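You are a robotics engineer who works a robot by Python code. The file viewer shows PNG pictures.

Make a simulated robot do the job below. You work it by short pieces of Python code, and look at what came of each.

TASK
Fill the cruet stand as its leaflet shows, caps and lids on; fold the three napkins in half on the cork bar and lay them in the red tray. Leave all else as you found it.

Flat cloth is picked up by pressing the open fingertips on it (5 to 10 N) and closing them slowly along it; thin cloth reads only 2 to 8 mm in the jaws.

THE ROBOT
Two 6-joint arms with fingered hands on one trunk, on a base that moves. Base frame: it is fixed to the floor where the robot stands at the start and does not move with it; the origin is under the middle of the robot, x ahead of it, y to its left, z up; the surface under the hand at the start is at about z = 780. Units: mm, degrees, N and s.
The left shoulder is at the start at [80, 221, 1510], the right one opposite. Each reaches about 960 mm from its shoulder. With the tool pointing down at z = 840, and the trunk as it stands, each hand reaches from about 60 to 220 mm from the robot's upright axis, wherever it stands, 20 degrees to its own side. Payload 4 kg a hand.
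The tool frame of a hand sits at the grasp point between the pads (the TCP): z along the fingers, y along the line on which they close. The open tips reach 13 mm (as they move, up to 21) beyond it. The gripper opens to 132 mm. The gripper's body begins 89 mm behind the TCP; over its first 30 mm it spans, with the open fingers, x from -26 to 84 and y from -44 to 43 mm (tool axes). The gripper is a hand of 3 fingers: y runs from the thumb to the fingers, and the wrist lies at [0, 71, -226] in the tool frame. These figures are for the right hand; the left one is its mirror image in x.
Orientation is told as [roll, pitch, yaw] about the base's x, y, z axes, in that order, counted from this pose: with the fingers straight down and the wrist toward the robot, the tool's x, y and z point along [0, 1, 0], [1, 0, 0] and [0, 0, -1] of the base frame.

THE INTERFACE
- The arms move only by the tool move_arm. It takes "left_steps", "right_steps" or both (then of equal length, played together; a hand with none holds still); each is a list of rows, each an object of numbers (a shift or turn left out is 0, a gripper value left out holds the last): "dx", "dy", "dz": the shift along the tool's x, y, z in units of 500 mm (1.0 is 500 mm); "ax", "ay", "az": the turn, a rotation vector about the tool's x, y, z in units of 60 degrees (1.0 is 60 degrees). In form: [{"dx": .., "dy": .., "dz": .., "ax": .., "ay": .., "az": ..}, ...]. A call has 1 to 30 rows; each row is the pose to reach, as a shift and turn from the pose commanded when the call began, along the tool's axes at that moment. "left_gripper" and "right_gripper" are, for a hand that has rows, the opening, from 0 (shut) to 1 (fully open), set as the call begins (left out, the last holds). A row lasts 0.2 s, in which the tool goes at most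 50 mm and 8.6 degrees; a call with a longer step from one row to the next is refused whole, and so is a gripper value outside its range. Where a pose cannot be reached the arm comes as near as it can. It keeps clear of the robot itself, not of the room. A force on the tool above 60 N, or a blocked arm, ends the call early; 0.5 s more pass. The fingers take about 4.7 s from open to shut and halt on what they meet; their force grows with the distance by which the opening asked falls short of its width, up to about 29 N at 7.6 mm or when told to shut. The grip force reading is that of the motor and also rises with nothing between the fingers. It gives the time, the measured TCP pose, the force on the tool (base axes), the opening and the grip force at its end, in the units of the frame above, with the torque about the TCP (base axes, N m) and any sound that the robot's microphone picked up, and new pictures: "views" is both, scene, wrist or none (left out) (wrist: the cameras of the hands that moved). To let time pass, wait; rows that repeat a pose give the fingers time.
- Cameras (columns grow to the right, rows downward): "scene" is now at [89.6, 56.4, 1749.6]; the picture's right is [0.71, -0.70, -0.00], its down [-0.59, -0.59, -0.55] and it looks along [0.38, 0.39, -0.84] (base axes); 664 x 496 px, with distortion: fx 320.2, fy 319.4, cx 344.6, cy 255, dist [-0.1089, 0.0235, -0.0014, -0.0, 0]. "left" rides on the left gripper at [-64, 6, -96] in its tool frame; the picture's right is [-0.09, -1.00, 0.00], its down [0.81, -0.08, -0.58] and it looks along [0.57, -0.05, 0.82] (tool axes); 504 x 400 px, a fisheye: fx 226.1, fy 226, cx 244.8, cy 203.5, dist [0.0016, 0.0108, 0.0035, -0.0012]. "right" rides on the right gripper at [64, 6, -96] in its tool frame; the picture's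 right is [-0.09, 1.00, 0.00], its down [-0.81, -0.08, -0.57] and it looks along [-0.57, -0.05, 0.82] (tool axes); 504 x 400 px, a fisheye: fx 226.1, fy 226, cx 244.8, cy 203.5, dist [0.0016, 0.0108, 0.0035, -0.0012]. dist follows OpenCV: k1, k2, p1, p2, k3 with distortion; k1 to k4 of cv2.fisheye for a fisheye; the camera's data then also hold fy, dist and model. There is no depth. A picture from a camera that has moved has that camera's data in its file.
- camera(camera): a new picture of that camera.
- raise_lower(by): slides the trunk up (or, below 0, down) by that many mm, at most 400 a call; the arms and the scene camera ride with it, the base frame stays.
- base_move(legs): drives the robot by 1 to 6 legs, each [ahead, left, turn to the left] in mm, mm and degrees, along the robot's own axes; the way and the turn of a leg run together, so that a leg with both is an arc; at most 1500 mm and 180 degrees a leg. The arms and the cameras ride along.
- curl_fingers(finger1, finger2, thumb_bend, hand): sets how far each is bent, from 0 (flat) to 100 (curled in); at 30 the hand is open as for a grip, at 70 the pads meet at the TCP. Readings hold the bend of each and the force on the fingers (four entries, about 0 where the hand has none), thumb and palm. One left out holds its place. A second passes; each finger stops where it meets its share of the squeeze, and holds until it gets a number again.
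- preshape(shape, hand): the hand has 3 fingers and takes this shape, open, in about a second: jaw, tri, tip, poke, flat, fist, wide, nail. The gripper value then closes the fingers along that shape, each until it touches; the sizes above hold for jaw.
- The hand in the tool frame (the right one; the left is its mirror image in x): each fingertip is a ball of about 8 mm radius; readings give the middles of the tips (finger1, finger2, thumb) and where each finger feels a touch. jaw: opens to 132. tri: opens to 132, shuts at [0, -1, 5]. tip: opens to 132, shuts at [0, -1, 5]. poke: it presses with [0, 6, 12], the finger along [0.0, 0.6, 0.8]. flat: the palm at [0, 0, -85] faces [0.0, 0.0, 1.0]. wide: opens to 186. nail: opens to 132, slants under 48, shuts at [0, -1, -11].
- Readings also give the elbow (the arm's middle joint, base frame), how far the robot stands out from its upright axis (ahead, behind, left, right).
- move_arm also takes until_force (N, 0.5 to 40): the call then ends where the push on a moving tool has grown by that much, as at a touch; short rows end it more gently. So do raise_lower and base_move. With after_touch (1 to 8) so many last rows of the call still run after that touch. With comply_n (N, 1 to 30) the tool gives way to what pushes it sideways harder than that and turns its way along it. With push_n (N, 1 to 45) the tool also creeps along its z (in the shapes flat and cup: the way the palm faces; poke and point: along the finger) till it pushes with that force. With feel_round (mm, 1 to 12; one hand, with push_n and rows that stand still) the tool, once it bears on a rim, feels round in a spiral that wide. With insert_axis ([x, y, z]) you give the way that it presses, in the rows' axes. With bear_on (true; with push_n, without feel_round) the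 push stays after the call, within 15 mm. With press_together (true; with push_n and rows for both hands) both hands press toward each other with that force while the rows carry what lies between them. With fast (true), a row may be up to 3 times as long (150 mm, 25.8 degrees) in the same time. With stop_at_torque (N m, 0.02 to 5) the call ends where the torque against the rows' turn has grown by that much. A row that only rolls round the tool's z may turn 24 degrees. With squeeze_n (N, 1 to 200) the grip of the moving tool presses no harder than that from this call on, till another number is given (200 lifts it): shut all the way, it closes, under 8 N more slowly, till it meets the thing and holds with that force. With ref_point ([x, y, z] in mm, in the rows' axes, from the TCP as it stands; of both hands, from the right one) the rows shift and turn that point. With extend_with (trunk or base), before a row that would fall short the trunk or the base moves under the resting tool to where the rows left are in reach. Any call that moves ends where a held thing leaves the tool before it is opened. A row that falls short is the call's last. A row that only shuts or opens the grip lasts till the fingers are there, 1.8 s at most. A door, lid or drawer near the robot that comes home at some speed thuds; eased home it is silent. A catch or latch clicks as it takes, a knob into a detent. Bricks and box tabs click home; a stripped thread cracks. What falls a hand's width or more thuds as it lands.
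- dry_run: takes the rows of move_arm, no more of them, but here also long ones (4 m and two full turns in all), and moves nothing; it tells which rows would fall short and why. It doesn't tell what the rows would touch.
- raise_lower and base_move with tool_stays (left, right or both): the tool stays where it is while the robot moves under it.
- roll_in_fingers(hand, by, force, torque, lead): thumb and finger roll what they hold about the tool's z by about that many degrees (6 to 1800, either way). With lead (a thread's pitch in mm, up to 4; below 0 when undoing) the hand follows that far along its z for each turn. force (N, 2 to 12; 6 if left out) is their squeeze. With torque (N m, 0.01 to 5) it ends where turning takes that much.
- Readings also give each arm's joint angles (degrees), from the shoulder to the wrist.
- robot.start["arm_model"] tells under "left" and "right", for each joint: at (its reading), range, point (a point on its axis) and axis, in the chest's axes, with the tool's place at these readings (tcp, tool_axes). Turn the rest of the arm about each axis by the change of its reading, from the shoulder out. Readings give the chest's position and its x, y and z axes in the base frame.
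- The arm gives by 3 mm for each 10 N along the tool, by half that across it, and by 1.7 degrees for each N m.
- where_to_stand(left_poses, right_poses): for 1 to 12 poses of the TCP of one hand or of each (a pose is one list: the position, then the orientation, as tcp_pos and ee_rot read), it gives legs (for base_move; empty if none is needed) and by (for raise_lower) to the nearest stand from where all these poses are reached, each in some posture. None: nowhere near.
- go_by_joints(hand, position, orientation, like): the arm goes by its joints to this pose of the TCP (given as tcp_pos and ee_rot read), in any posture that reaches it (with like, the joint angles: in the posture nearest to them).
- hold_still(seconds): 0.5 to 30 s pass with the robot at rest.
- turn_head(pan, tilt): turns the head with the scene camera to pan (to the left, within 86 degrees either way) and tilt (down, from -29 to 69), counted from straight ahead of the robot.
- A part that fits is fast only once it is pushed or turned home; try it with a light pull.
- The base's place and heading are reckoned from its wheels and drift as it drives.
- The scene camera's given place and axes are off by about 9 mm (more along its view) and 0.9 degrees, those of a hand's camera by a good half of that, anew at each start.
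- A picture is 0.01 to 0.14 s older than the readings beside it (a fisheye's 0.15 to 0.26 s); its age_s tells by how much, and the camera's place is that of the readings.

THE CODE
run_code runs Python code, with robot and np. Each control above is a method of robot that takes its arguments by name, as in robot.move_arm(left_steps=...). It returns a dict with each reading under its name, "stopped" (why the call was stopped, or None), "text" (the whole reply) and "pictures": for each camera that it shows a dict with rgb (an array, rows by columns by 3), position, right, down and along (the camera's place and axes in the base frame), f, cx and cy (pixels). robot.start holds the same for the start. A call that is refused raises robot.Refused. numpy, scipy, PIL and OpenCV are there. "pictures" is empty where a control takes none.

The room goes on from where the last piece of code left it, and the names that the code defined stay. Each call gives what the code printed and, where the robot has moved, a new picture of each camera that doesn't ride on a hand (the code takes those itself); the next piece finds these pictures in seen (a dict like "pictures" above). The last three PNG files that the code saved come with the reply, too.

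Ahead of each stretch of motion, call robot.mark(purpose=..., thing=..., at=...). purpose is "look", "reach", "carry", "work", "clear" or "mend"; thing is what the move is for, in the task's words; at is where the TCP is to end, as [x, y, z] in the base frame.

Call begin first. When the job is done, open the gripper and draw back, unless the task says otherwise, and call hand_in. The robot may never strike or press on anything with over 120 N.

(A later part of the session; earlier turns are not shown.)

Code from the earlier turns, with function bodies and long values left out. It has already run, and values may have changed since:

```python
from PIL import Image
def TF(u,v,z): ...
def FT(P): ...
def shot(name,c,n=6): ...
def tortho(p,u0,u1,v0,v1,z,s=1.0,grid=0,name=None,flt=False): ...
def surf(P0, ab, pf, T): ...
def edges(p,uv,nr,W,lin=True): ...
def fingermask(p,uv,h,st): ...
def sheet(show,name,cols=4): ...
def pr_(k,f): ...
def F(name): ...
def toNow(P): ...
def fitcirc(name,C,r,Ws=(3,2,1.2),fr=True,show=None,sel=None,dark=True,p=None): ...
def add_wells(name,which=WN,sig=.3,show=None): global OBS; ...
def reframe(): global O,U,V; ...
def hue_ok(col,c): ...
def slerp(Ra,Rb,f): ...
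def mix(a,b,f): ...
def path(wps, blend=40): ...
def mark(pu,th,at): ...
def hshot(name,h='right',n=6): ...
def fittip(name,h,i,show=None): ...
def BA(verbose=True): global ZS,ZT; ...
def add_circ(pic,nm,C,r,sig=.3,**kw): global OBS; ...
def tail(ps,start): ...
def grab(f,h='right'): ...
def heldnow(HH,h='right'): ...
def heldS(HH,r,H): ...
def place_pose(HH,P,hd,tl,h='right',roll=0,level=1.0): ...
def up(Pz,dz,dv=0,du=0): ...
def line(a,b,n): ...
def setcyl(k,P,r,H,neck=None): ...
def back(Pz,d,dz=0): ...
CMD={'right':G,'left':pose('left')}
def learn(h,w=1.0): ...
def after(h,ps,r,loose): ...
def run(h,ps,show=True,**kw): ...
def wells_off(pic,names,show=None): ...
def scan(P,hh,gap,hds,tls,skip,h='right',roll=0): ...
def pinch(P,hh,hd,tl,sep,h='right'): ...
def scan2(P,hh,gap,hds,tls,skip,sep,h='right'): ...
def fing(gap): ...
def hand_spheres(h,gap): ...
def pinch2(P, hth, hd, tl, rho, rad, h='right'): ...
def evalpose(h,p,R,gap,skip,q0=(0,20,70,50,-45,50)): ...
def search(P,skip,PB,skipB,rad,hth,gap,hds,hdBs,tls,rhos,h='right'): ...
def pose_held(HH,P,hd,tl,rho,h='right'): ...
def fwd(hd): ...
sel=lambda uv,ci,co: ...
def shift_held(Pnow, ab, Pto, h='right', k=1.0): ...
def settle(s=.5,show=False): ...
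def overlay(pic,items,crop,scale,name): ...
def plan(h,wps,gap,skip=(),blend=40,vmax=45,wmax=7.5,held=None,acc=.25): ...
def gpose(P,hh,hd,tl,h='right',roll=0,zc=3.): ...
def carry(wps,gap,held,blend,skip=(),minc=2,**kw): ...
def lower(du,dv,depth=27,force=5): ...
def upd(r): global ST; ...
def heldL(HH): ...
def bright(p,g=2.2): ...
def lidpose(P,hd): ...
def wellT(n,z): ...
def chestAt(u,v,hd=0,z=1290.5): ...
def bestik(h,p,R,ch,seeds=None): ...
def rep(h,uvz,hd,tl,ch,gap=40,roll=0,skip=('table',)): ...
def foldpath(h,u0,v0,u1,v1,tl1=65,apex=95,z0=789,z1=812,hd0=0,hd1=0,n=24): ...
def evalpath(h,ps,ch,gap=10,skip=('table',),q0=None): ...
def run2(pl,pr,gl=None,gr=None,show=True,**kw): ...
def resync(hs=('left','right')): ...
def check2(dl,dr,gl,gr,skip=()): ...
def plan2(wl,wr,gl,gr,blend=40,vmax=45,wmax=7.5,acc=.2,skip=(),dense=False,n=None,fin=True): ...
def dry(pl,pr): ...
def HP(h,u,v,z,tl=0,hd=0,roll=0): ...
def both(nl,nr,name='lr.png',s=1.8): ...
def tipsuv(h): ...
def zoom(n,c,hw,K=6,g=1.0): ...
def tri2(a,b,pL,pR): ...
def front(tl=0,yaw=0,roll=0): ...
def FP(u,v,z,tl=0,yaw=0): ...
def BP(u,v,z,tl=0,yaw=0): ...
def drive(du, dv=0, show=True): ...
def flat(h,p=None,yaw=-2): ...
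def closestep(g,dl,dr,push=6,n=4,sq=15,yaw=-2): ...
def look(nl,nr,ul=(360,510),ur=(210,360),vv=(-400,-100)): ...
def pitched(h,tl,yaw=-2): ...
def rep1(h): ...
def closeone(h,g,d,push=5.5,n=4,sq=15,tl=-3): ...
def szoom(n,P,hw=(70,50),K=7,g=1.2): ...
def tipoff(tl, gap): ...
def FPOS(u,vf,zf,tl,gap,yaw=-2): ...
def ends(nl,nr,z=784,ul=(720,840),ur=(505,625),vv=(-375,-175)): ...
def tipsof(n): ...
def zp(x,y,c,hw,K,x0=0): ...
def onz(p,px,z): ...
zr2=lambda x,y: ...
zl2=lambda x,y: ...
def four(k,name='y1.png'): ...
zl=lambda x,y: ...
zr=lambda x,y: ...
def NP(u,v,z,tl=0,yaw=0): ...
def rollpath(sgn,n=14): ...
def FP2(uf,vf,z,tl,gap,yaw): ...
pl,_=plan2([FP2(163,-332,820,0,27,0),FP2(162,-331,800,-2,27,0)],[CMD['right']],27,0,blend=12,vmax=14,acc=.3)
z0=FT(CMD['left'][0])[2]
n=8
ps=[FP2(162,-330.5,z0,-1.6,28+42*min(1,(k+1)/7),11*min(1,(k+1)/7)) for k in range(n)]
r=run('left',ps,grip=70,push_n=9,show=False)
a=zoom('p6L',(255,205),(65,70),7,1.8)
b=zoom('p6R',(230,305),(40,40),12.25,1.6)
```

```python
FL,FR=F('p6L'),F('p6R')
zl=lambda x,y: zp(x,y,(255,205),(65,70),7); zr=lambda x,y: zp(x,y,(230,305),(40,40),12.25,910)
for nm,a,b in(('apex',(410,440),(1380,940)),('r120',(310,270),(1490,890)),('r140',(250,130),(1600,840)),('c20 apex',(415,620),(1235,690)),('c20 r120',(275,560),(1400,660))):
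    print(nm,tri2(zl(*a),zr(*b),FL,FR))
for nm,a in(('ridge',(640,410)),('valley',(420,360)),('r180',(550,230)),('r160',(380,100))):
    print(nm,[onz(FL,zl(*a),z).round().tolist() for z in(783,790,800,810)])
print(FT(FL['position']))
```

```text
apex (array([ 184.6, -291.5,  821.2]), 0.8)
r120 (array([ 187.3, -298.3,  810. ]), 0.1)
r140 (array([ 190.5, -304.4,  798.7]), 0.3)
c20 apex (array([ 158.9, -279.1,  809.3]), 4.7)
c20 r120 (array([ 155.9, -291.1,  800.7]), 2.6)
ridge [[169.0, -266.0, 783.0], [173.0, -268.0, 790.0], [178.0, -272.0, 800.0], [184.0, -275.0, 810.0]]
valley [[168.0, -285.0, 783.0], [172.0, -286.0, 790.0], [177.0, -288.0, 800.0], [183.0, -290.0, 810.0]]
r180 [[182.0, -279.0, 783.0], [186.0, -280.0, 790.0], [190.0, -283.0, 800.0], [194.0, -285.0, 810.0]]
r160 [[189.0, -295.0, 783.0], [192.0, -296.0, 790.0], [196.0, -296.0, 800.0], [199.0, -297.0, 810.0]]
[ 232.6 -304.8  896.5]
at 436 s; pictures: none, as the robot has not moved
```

```python
def FP3(uf,vf,zf,tl,gap,yaw):
    o=tipoff(tl,gap)[0]; a=np.radians(yaw); return BP(uf-o[0]*np.sin(a),vf-o[0]*np.cos(a),zf-o[1],tl,yaw)
mark('reach','pink napkin',FP3(164,-305,793,25,0,4)[0])
resync(('left',))
ps=[FP3(165.6,-311,794,3,38,11),FP3(165,-312,794,11,38,9),FP3(164.5,-312,793.5,18,38,7),FP3(164,-311,793.5,25,38,5)]
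r=run('left',ps,grip=37,show=False); print(r['stopped']); rep1('left')
gs=[33,27,21,15,9,4,0,0]
ps=[FP3(164,-311+6*min(1,(k+1)/5),793.5,25,g,4) for k,g in enumerate(gs)]
r=run('left',ps,grip=0,squeeze_n=7,show=False); print(r['stopped']); rep1('left')
hshot('p7L','left');hshot('p7R','right'); both('p7L','p7R')
a=zoom('p7L',(265,190),(65,60),7,1.8); b=zoom('p7R',(230,305),(40,34.3),12.25,1.6)
Image.fromarray(np.hstack([a,b[:a.shape[0]]])).save('y3.png')
```

```text
None
   left [ 166.2 -289.8  805.5] [ -0.4  24.5 175.4] F [1.2, -1.8, -1.4] M [0.28, -0.02, 0.16] gap 37.2 grip 0.0 [[-313.0, 789.0], [-311.0, 790.0], [-263.0, 814.0]]
None
   left [ 164.8 -301.7  799.4] [  0.   24.6 174.2] F [1.3, -2.3, 0.2] M [0.32, 0.09, 0.2] gap 0.0 grip 7.2 [[-304.0, 791.0], [-304.0, 792.0], [-290.0, 799.0]]
at 441 s; pictures: scene, lr.png, y3.png
```

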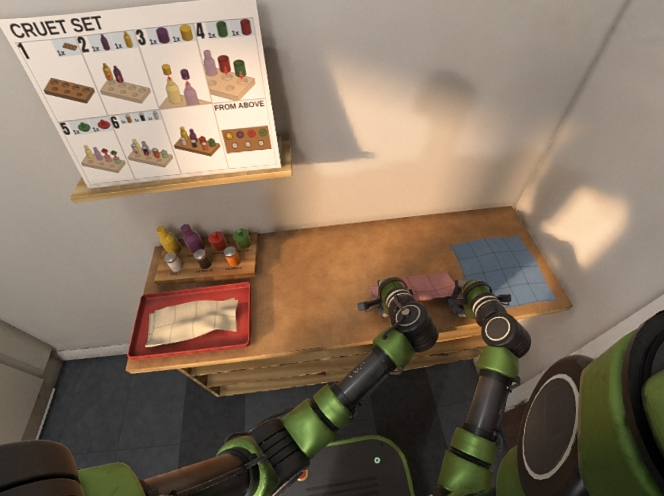

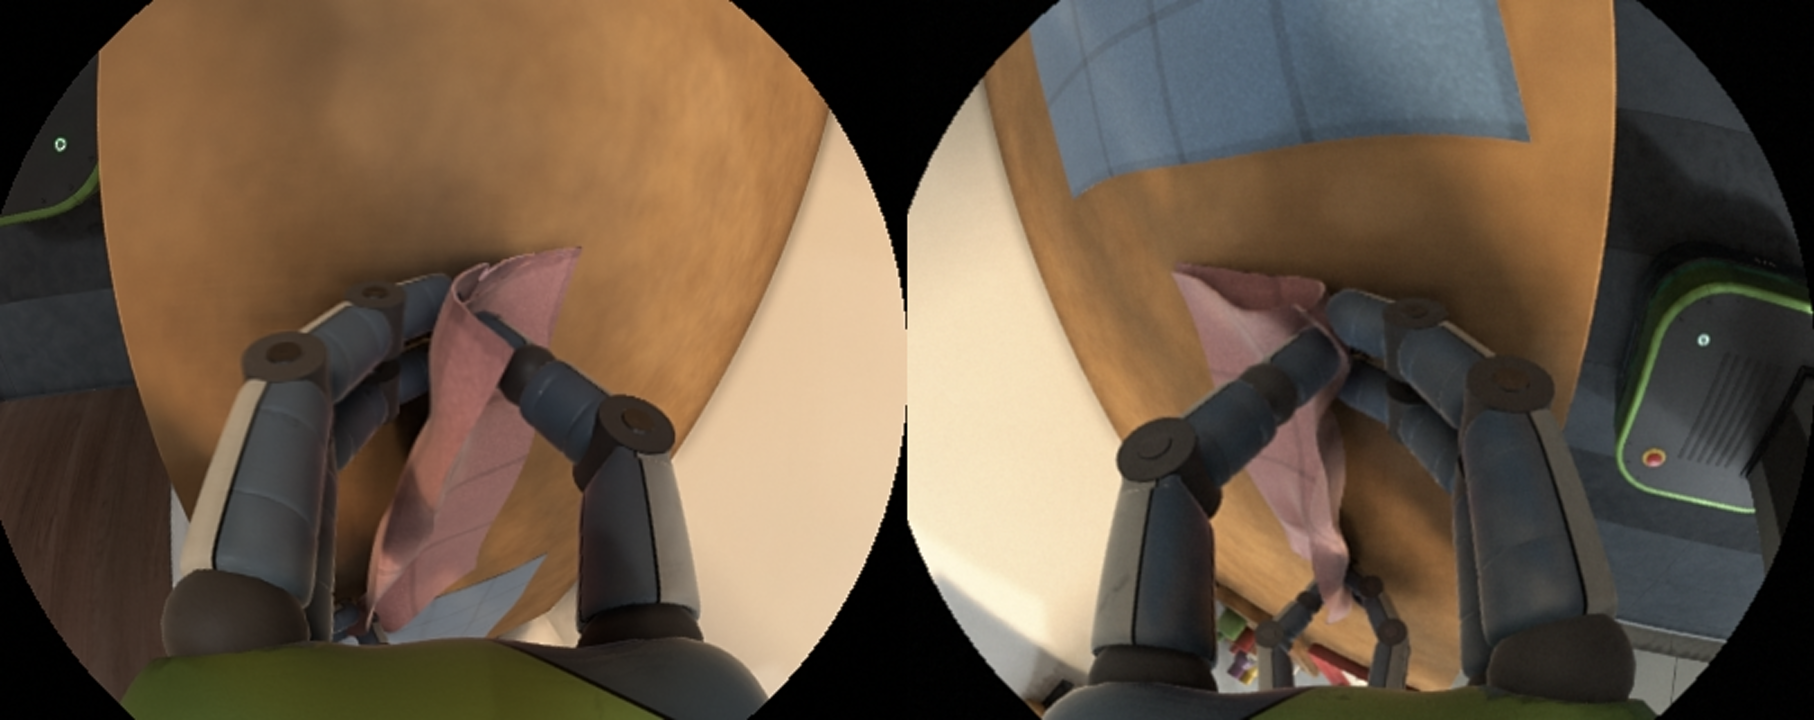

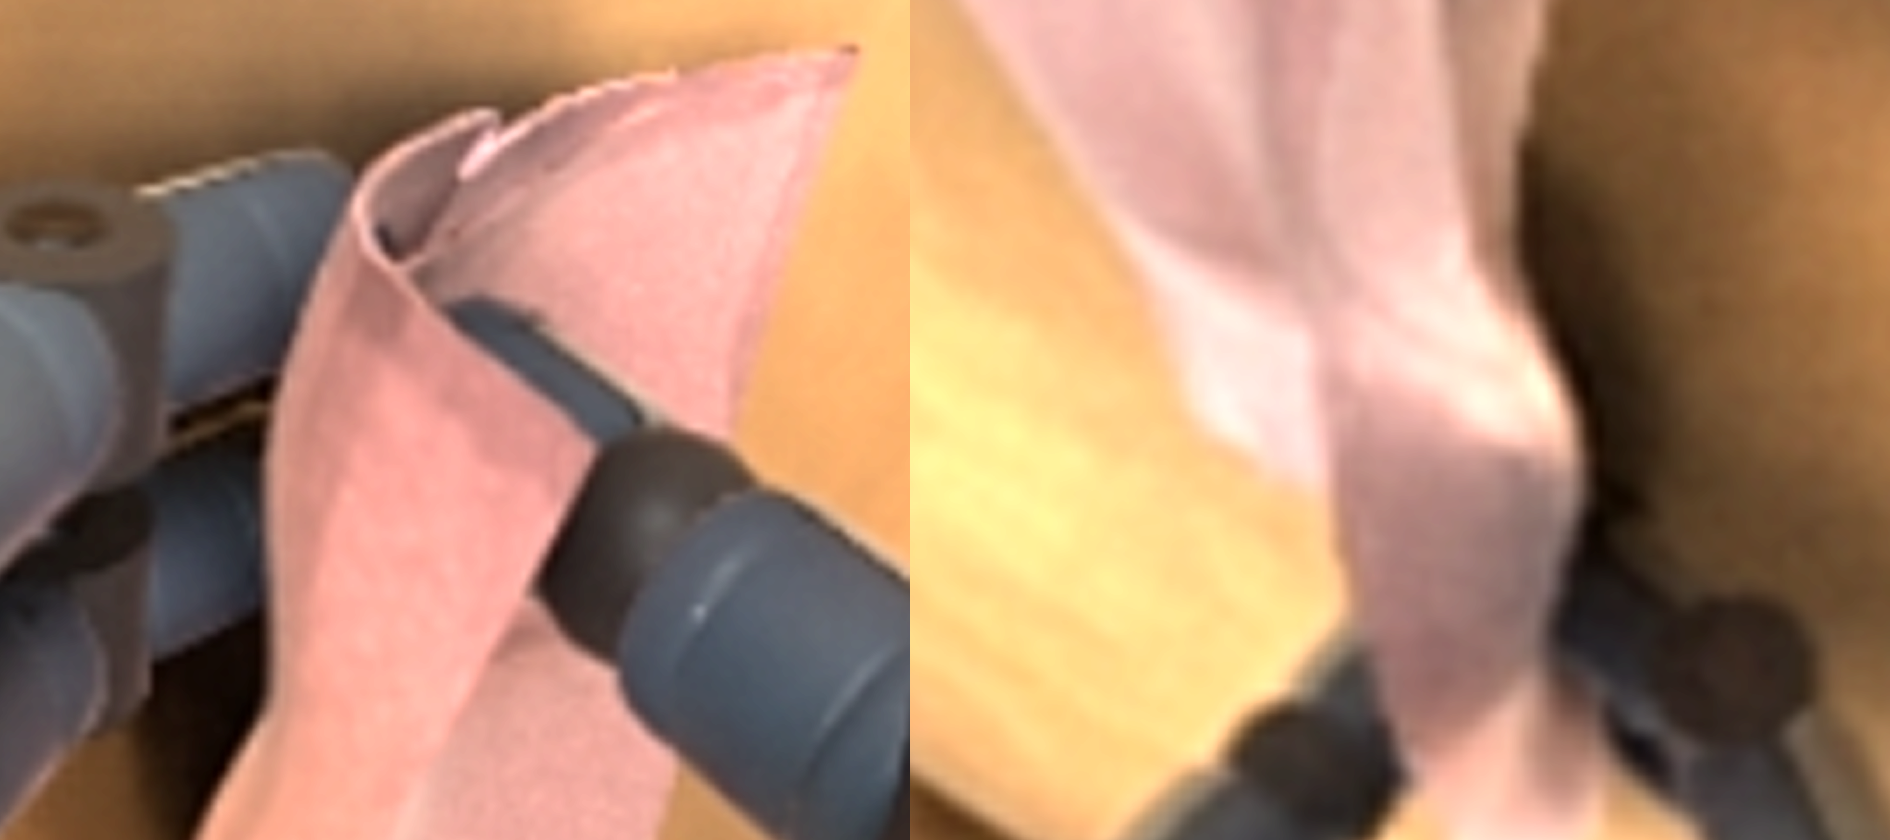

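```python
def TP3(ut,vt,zt,tl,gap,yaw):
    o=tipoff(tl,gap)[1]; a=np.radians(yaw); return BP(ut-o[0]*np.sin(a),vt-o[0]*np.cos(a),zt-o[1],tl,yaw)
print('corner',onz(F('p7L'),zp(858,48,(265,190),(65,60),7),784))
mark('work','pink napkin',TP3(166,-338,799,9,24,-2)[0])
resync()
Lw=[(165,-289,801,25,6,4),(165,-288,804,25,12,3),(165,-289,807,24,18,2),(165,-292,809,23,24,1),(165,-298,809,22,24,0),(166,-306,808,20,24,-1),(166,-314,806,17,24,-2),(166,-322,803,14,24,-2),(166,-330,801,11,24,-2),(166,-336,799.5,9,24,-2),(166,-338,799,9,24,-2)]
Rw=[(-27,-337,798,30,3),(-27,-339,797.5,30,8),(-27,-341,797,30,13),(-27,-343,796.5,30,16),(-26,-346,796,29,16),(-26,-349,795.5,28,16),(-25,-352,795,27,16),(-25,-354,794.5,26,16),(-25,-355,794,25,16),(-25,-355,794,25,16),(-25,-355,794,25,16)]
pl=[TP3(*w) for w in Lw]; pr=[FP3(*w,-2) for w in Rw]
check2(pl,pr,24,16,())
r=run2(pl,pr,gl=24,gr=16,squeeze_n=15,show=False); print(r['stopped']); rep1('left');rep1('right')
hshot('p8L','left');hshot('p8R','right'); both('p8L','p8R'); four('p8'); look('p8L','p8R',(70,220),(-80,70))
```

```text
corner [ 194.1 -241.4  784. ]
left 9 rows; ik err 0.0 clear [('table', 0), ('trN', 242), ('trR', 242), ('wall', 266)] q end [-57.0, 14.0, 94.0, -39.0, -79.0, -127.0] min|j6| 71.0 margin 36 max dq 2.8
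right 9 rows; ik err 0.0 clear [('table', 7), ('side', 259), ('wall', 303), ('shelf', 452)] q end [33.0, -18.0, 124.0, 37.0, -52.0, 140.0] min|j6| 47.0 margin 23 max dq 1.0
 arm gap 76.8
None
   left [ 166.5 -357.7  799.4] [  0.    9.  168.3] F [1.3, -0.4, -1.1] M [0.07, 0.1, 0.02] gap 24.4 grip 0.1 [[-377.0, 791.0], [-378.0, 791.0], [-336.0, 799.0]]
   right [ -25.8 -342.7  805.3] [1.000e-01 2.490e+01 1.682e+02] F [0.4, -0.3, -0.3] M [0.02, 0.02, -0.01] gap 16.9 grip 0.0 [[-356.0, 794.0], [-356.0, 794.0], [-326.0, 809.0]]
at 443 s; pictures: scene, lr.png, y1.png, o1.png
```

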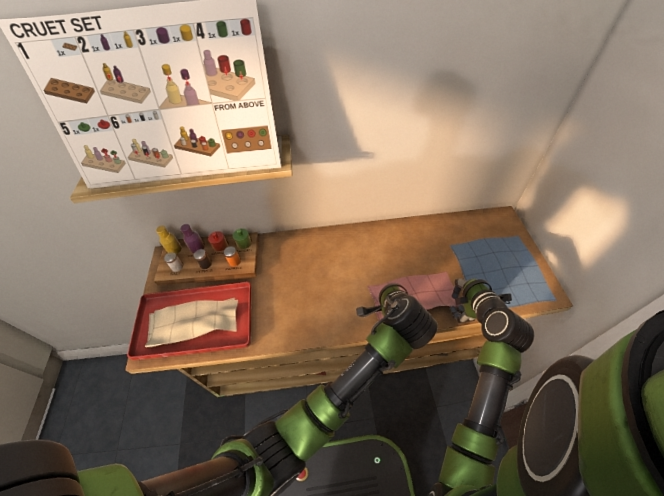

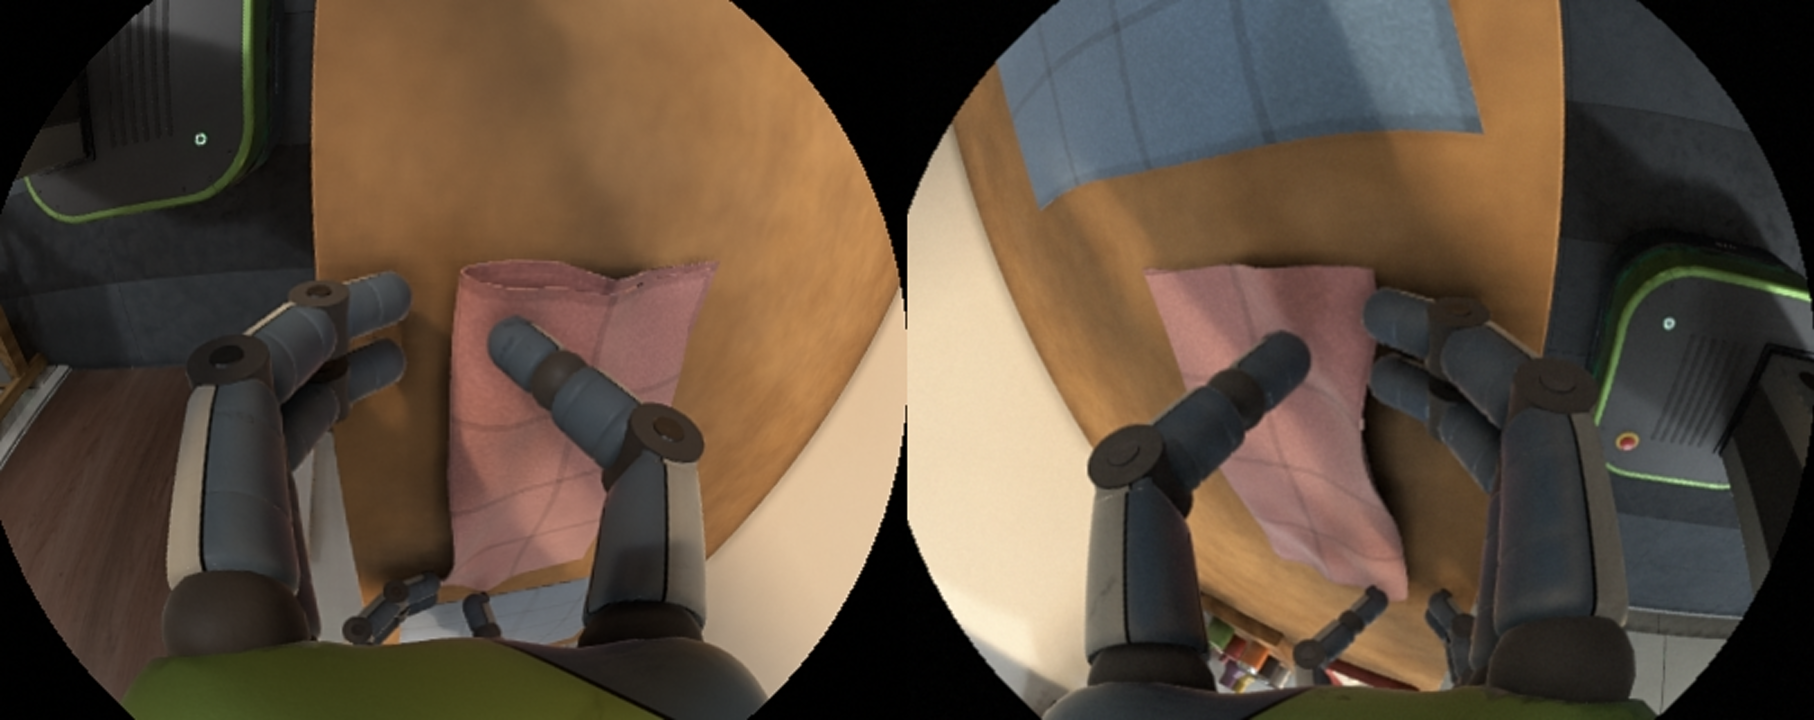

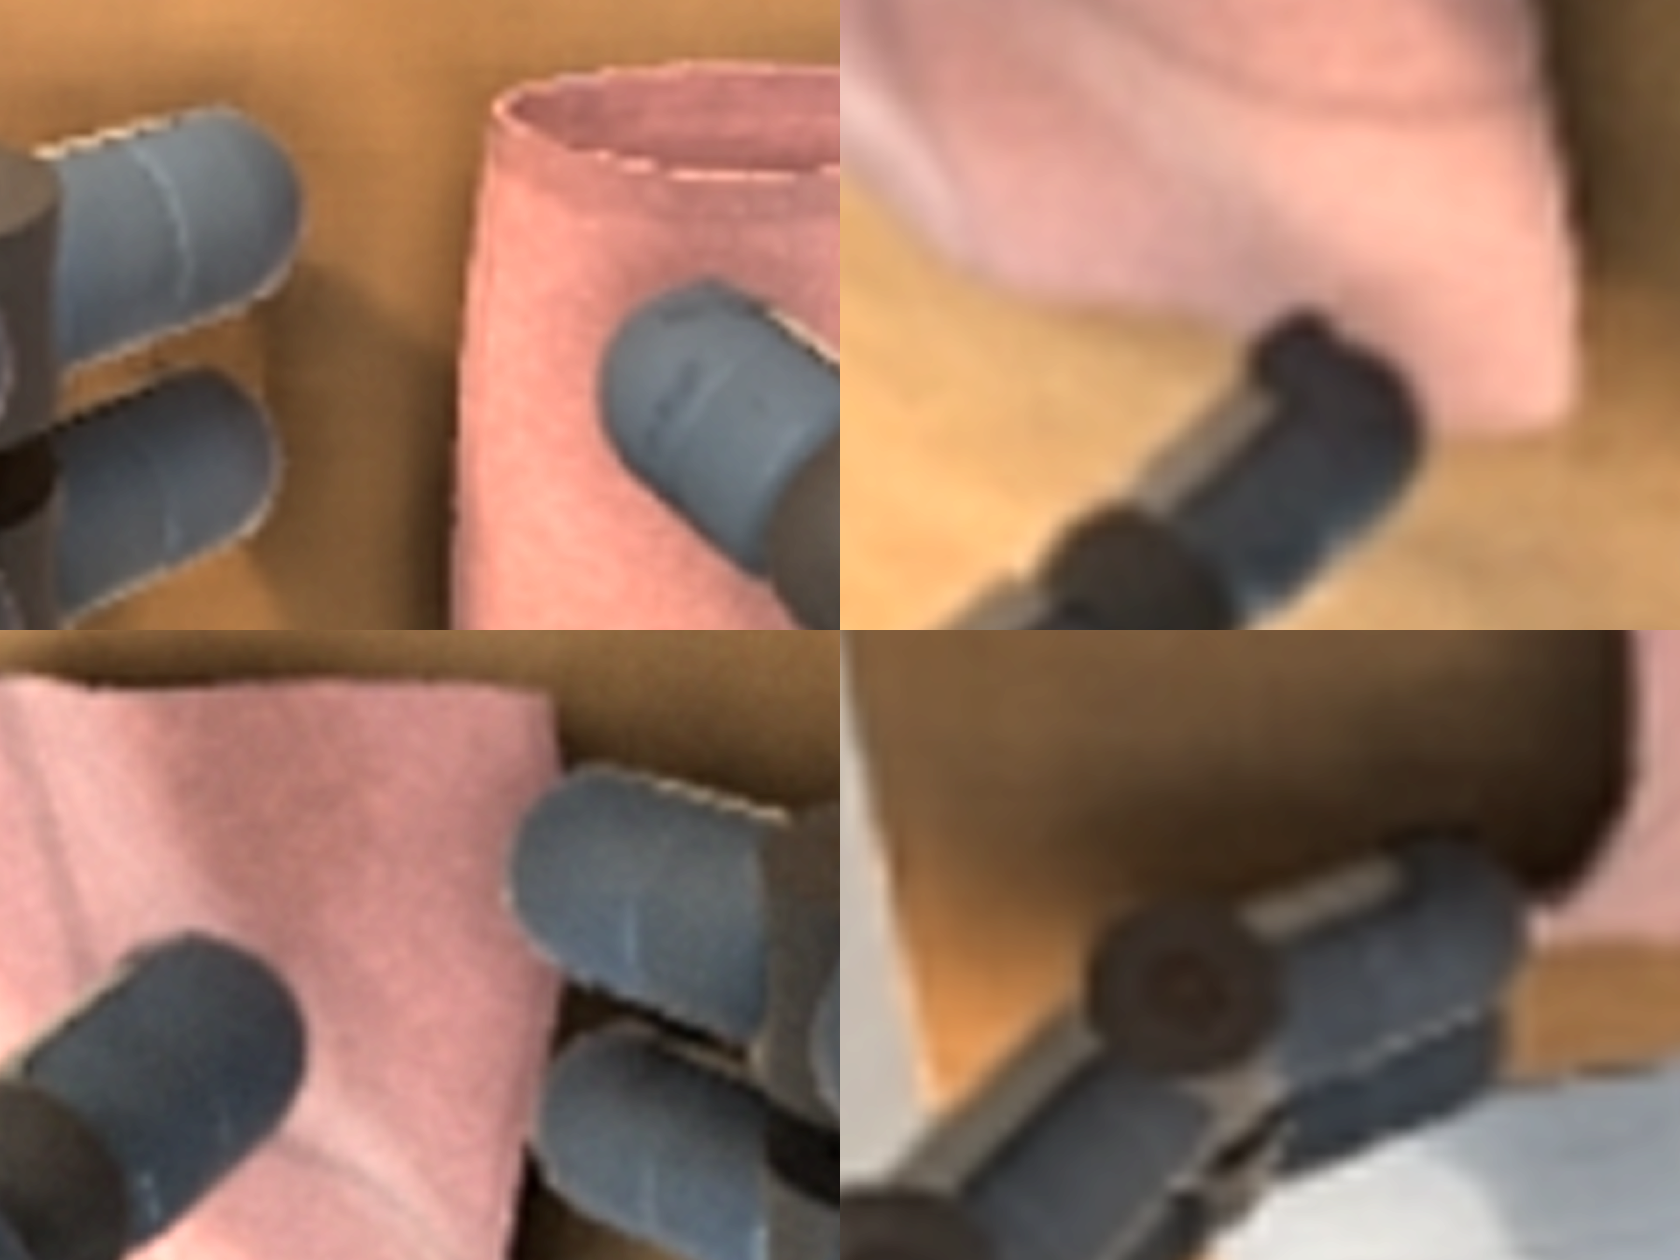

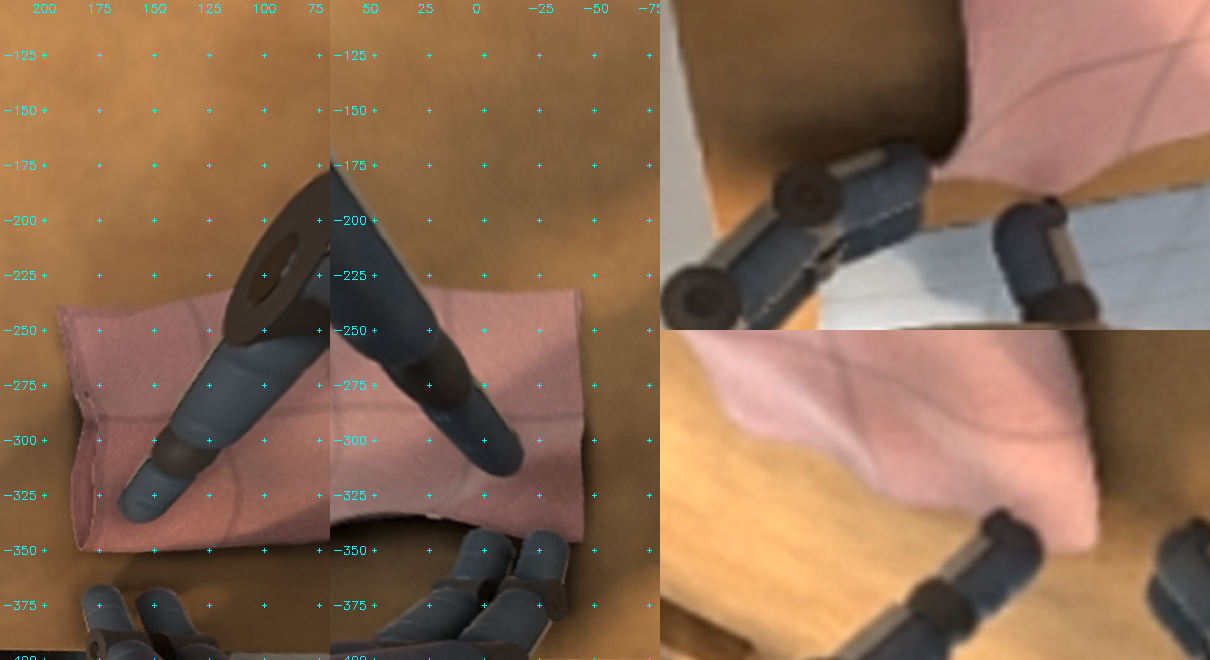

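```python
FL,FR=F('p8L'),F('p8R')
Lm=lambda x,y: zp(x,y,(245,180),(60,45),7); Rx=lambda x,y: zp(x,y,(255,325),(30,22.5),14,840)
Rm=lambda x,y: zp(x,y-630,(240,185),(60,45),7); Lx=lambda x,y: zp(x,y-630,(225,325),(30,22.5),14,840)
print('left end',tri2(Lm(495,110),Rx(1570,420),FL,FR)); print('left c20',tri2(Lm(465,330),Rx(1578,290),FL,FR))
print('right end',tri2(Lx(1535,930),Rm(545,690),FL,FR),tri2(Lx(1560,900),Rm(558,900),FL,FR),tri2(Lx(1625,800),Rm(530,1130),FL,FR))
a=zoom('p8L',(255,322),(30,20),16,1.6); Image.fromarray(a).save('y3.png')
shot('p8S','scene',4)
Image.fromarray(np.clip(tortho(F('p8S'),490,850,-390,-160,786,3.5,25)*1.3,0,255).astype(np.uint8)).save('y4.png')
```

```text
left end (array([ 184.5, -351.5,  783.7]), 0.8)
left c20 (array([ 162.2, -351.4,  780.6]), 0.7)
right end (array([ -44.4, -343.2,  779.7]), 2.1) (array([ -27.3, -343.5,  784.1]), 2.8) (array([  -4. , -339.8,  786.1]), 2.4)
at 443 s; pictures: y3.png, y4.png
```

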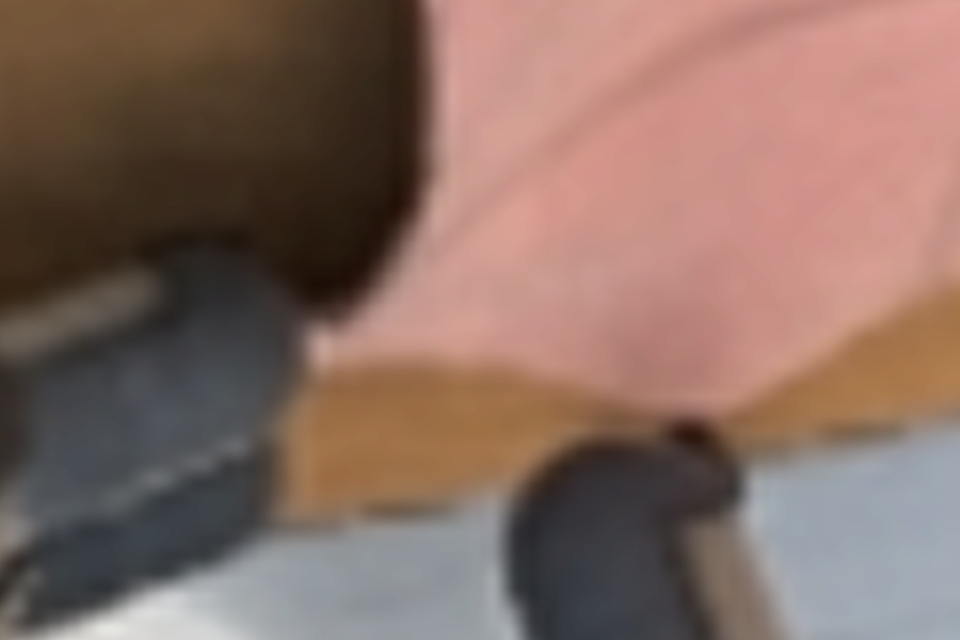

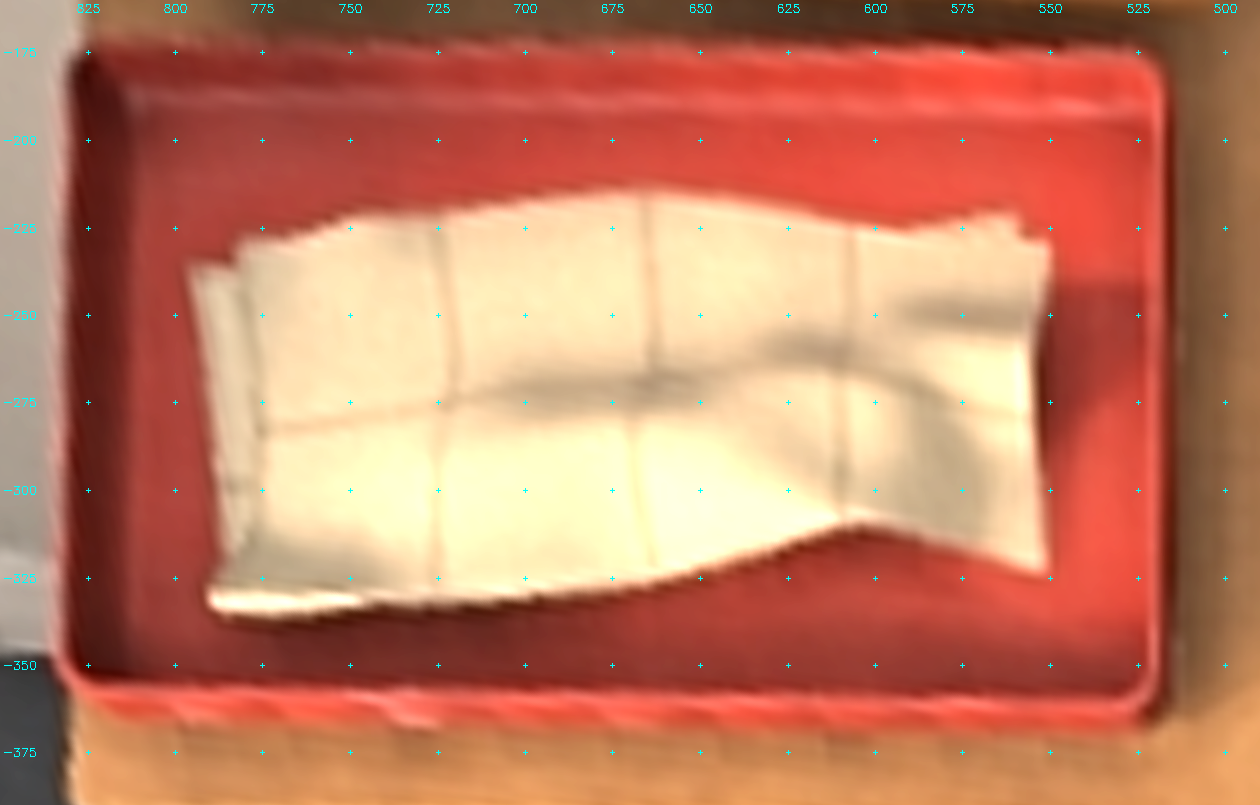

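```python
mark('reach','folded pink napkin',TF(167,-343,795.5))
Lw=[(166.5,-356,800,7),(167,-353,798.5,4),(167,-351.5,796.3,2),(167,-351.5,795.5,1.5)]
Rw=[(-24,-342,803,19),(-23,-341,800.5,12),(-22,-340,797.5,5),(-22,-340,795.5,1.5)]
r=run2([BP(*w,-2) for w in Lw],[BP(*w,-2) for w in Rw],show=False); print(r['stopped']); rep1('left');rep1('right')
n=6
pl=[up(CMD['left'],0,8*min(1,(k+1)/5)) for k in range(n)]; pr=[up(CMD['right'],0,5*min(1,(k+1)/4)) for k in range(n)]
r=run2(pl,pr,gl=0,gr=0,push_n=4,squeeze_n=7,show=False); print(r['stopped']); rep1('left');rep1('right')
hshot('p9L','left');hshot('p9R','right'); both('p9L','p9R'); four('p9')
```

```text
None
   left [ 166.4 -351.1  795.5] [-1.000e-01  1.300e+00  1.682e+02] F [0.4, -1.0, -0.6] M [0.17, 0.02, 0.05] gap 24.4 grip 0.0 [[-371.0, 790.0], [-372.0, 790.0], [-330.0, 792.0]]
   right [ -22.3 -339.9  795.3] [ -0.2   1.4 168.2] F [-0.6, 0.2, 1.2] M [-0.07, -0.16, 0.0] gap 16.9 grip 0.1 [[-357.0, 790.0], [-356.0, 790.0], [-323.0, 792.0]]
None
   left [ 166.6 -343.5  795.9] [  0.    1.2 168.1] F [-2.1, 0.7, 6.8] M [0.12, 0.16, 0.01] gap 0.0 grip 6.9 [[-346.0, 789.0], [-348.0, 790.0], [-339.0, 792.0]]
   right [ -21.4 -334.9  795.9] [ -0.3   1.3 168.3] F [-0.3, -0.2, 2.1] M [0.09, 0.03, 0.0] gap 0.0 grip 6.8 [[-338.0, 791.0], [-337.0, 789.0], [-332.0, 792.0]]
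at 447 s; pictures: scene, lr.png, y1.png
```

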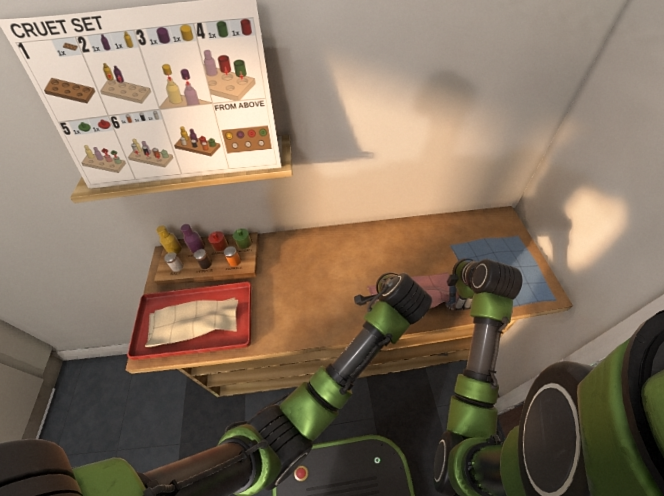

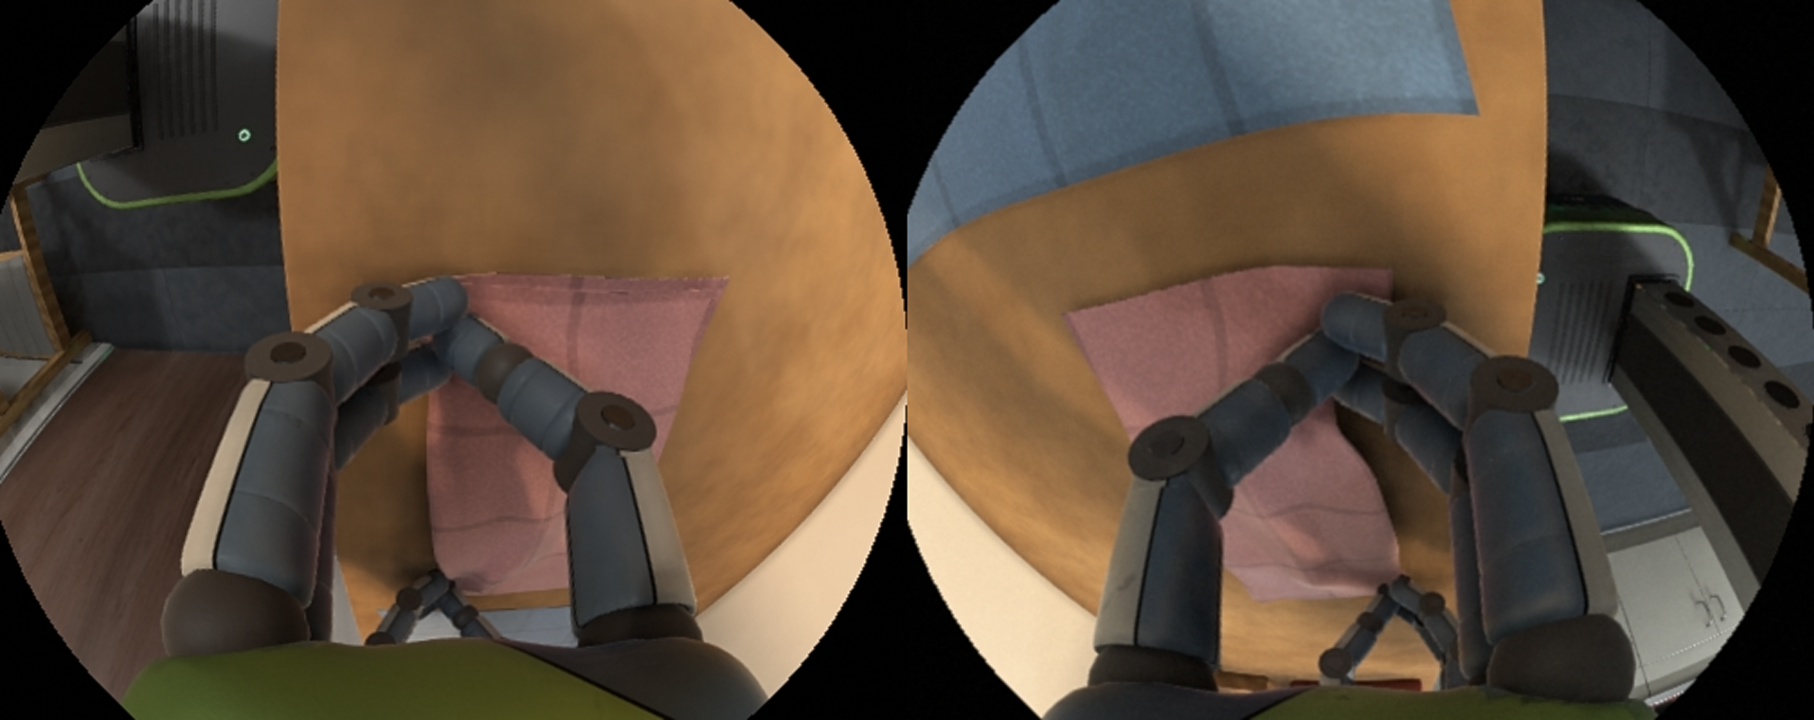

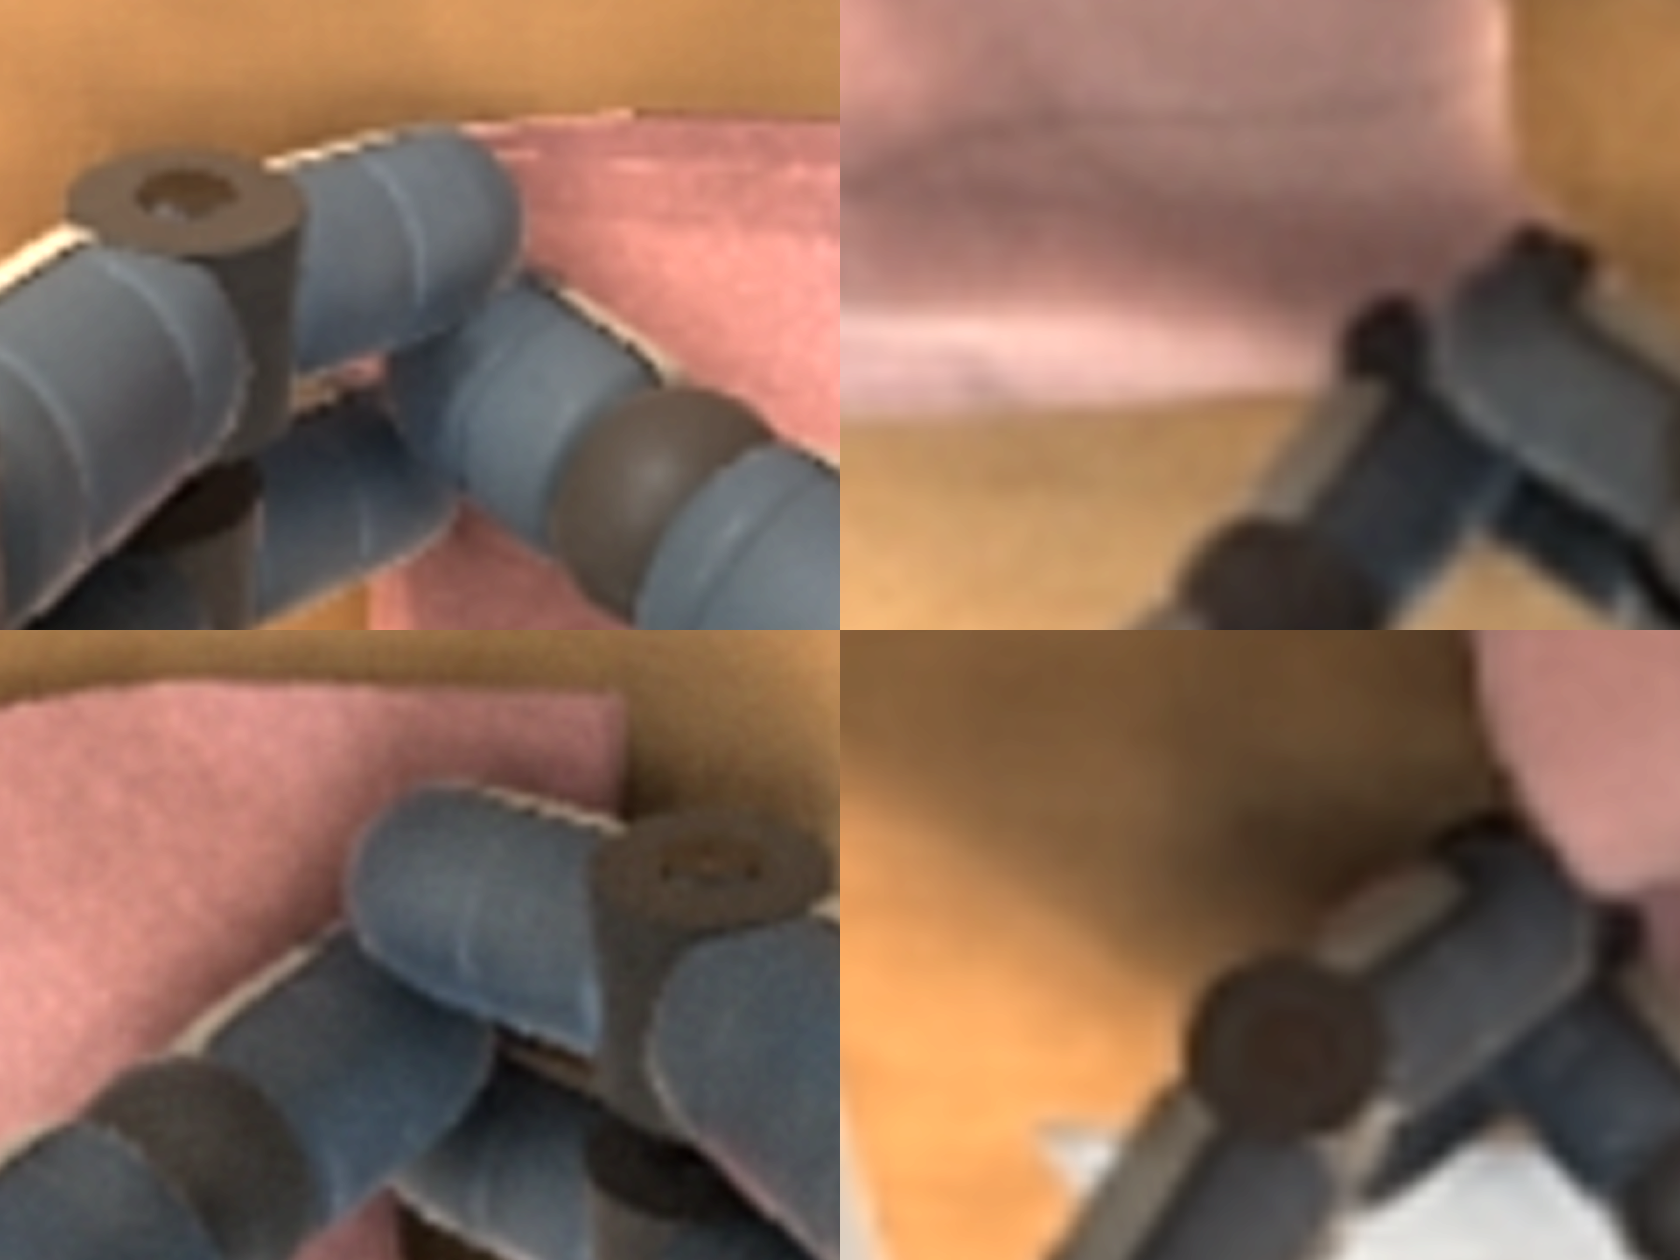

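```python
mark('mend','folded pink napkin',TF(166,-333,795.5))
resync()
Lw=[(166.5,-343.5,801,1),(166.5,-343,806,0),(166,-342,806,0),(166,-341.5,803,0),(166,-341.5,799,0),(166,-341.5,796,0)]
Rw=[(-21.5,-335,801,1),(-22,-335,806,0),(-22,-335,806,0),(-22,-335,803,0),(-22,-335,799,0),(-22,-335,796,0)]
r=run2([BP(*w,-2) for w in Lw],[BP(*w,-2) for w in Rw],gl=22,gr=26,squeeze_n=15,show=False); print(r['stopped']); rep1('left');rep1('right')
hshot('q0L','left');hshot('q0R','right')
ds=[0,0,2,5,8,9]
r=run2([up(CMD['left'],0,d) for d in ds],[up(CMD['right'],0,d) for d in ds],push_n=5,show=False); print(r['stopped']); rep1('left');rep1('right')
hshot('q1L','left');hshot('q1R','right'); both('q1L','q1R'); four('q1'); four('q0','y2.png')
```

```text
None
   left [ 166.1 -341.2  795.2] [  0.2   0.5 168.6] F [0.3, -0.7, 3.2] M [0.26, 0.04, 0.05] gap 22.0 grip 0.0 [[-360.0, 790.0], [-360.0, 790.0], [-321.0, 792.0]]
   right [ -22.6 -335.4  796.3] [  0.4   0.2 168.3] F [0.2, -0.1, 0.5] M [-0.01, 0.04, -0.01] gap 25.3 grip 0.0 [[-356.0, 790.0], [-354.0, 791.0], [-313.0, 792.0]]
None
   left [ 166.5 -333.2  795.5] [1.000e-01 0.000e+00 1.687e+02] F [-2.0, -0.3, 4.1] M [0.14, 0.23, 0.04] gap 22.1 grip 0.0 [[-353.0, 790.0], [-352.0, 790.0], [-313.0, 792.0]]
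   right [ -23.  -327.2  795.1] [  0.4   0.3 168.3] F [-2.7, 0.7, 7.0] M [-0.09, -0.14, -0.01] gap 26.3 grip 0.1 [[-349.0, 791.0], [-347.0, 790.0], [-306.0, 791.0]]
at 450 s; pictures: scene, lr.png, y1.png, y2.png
```

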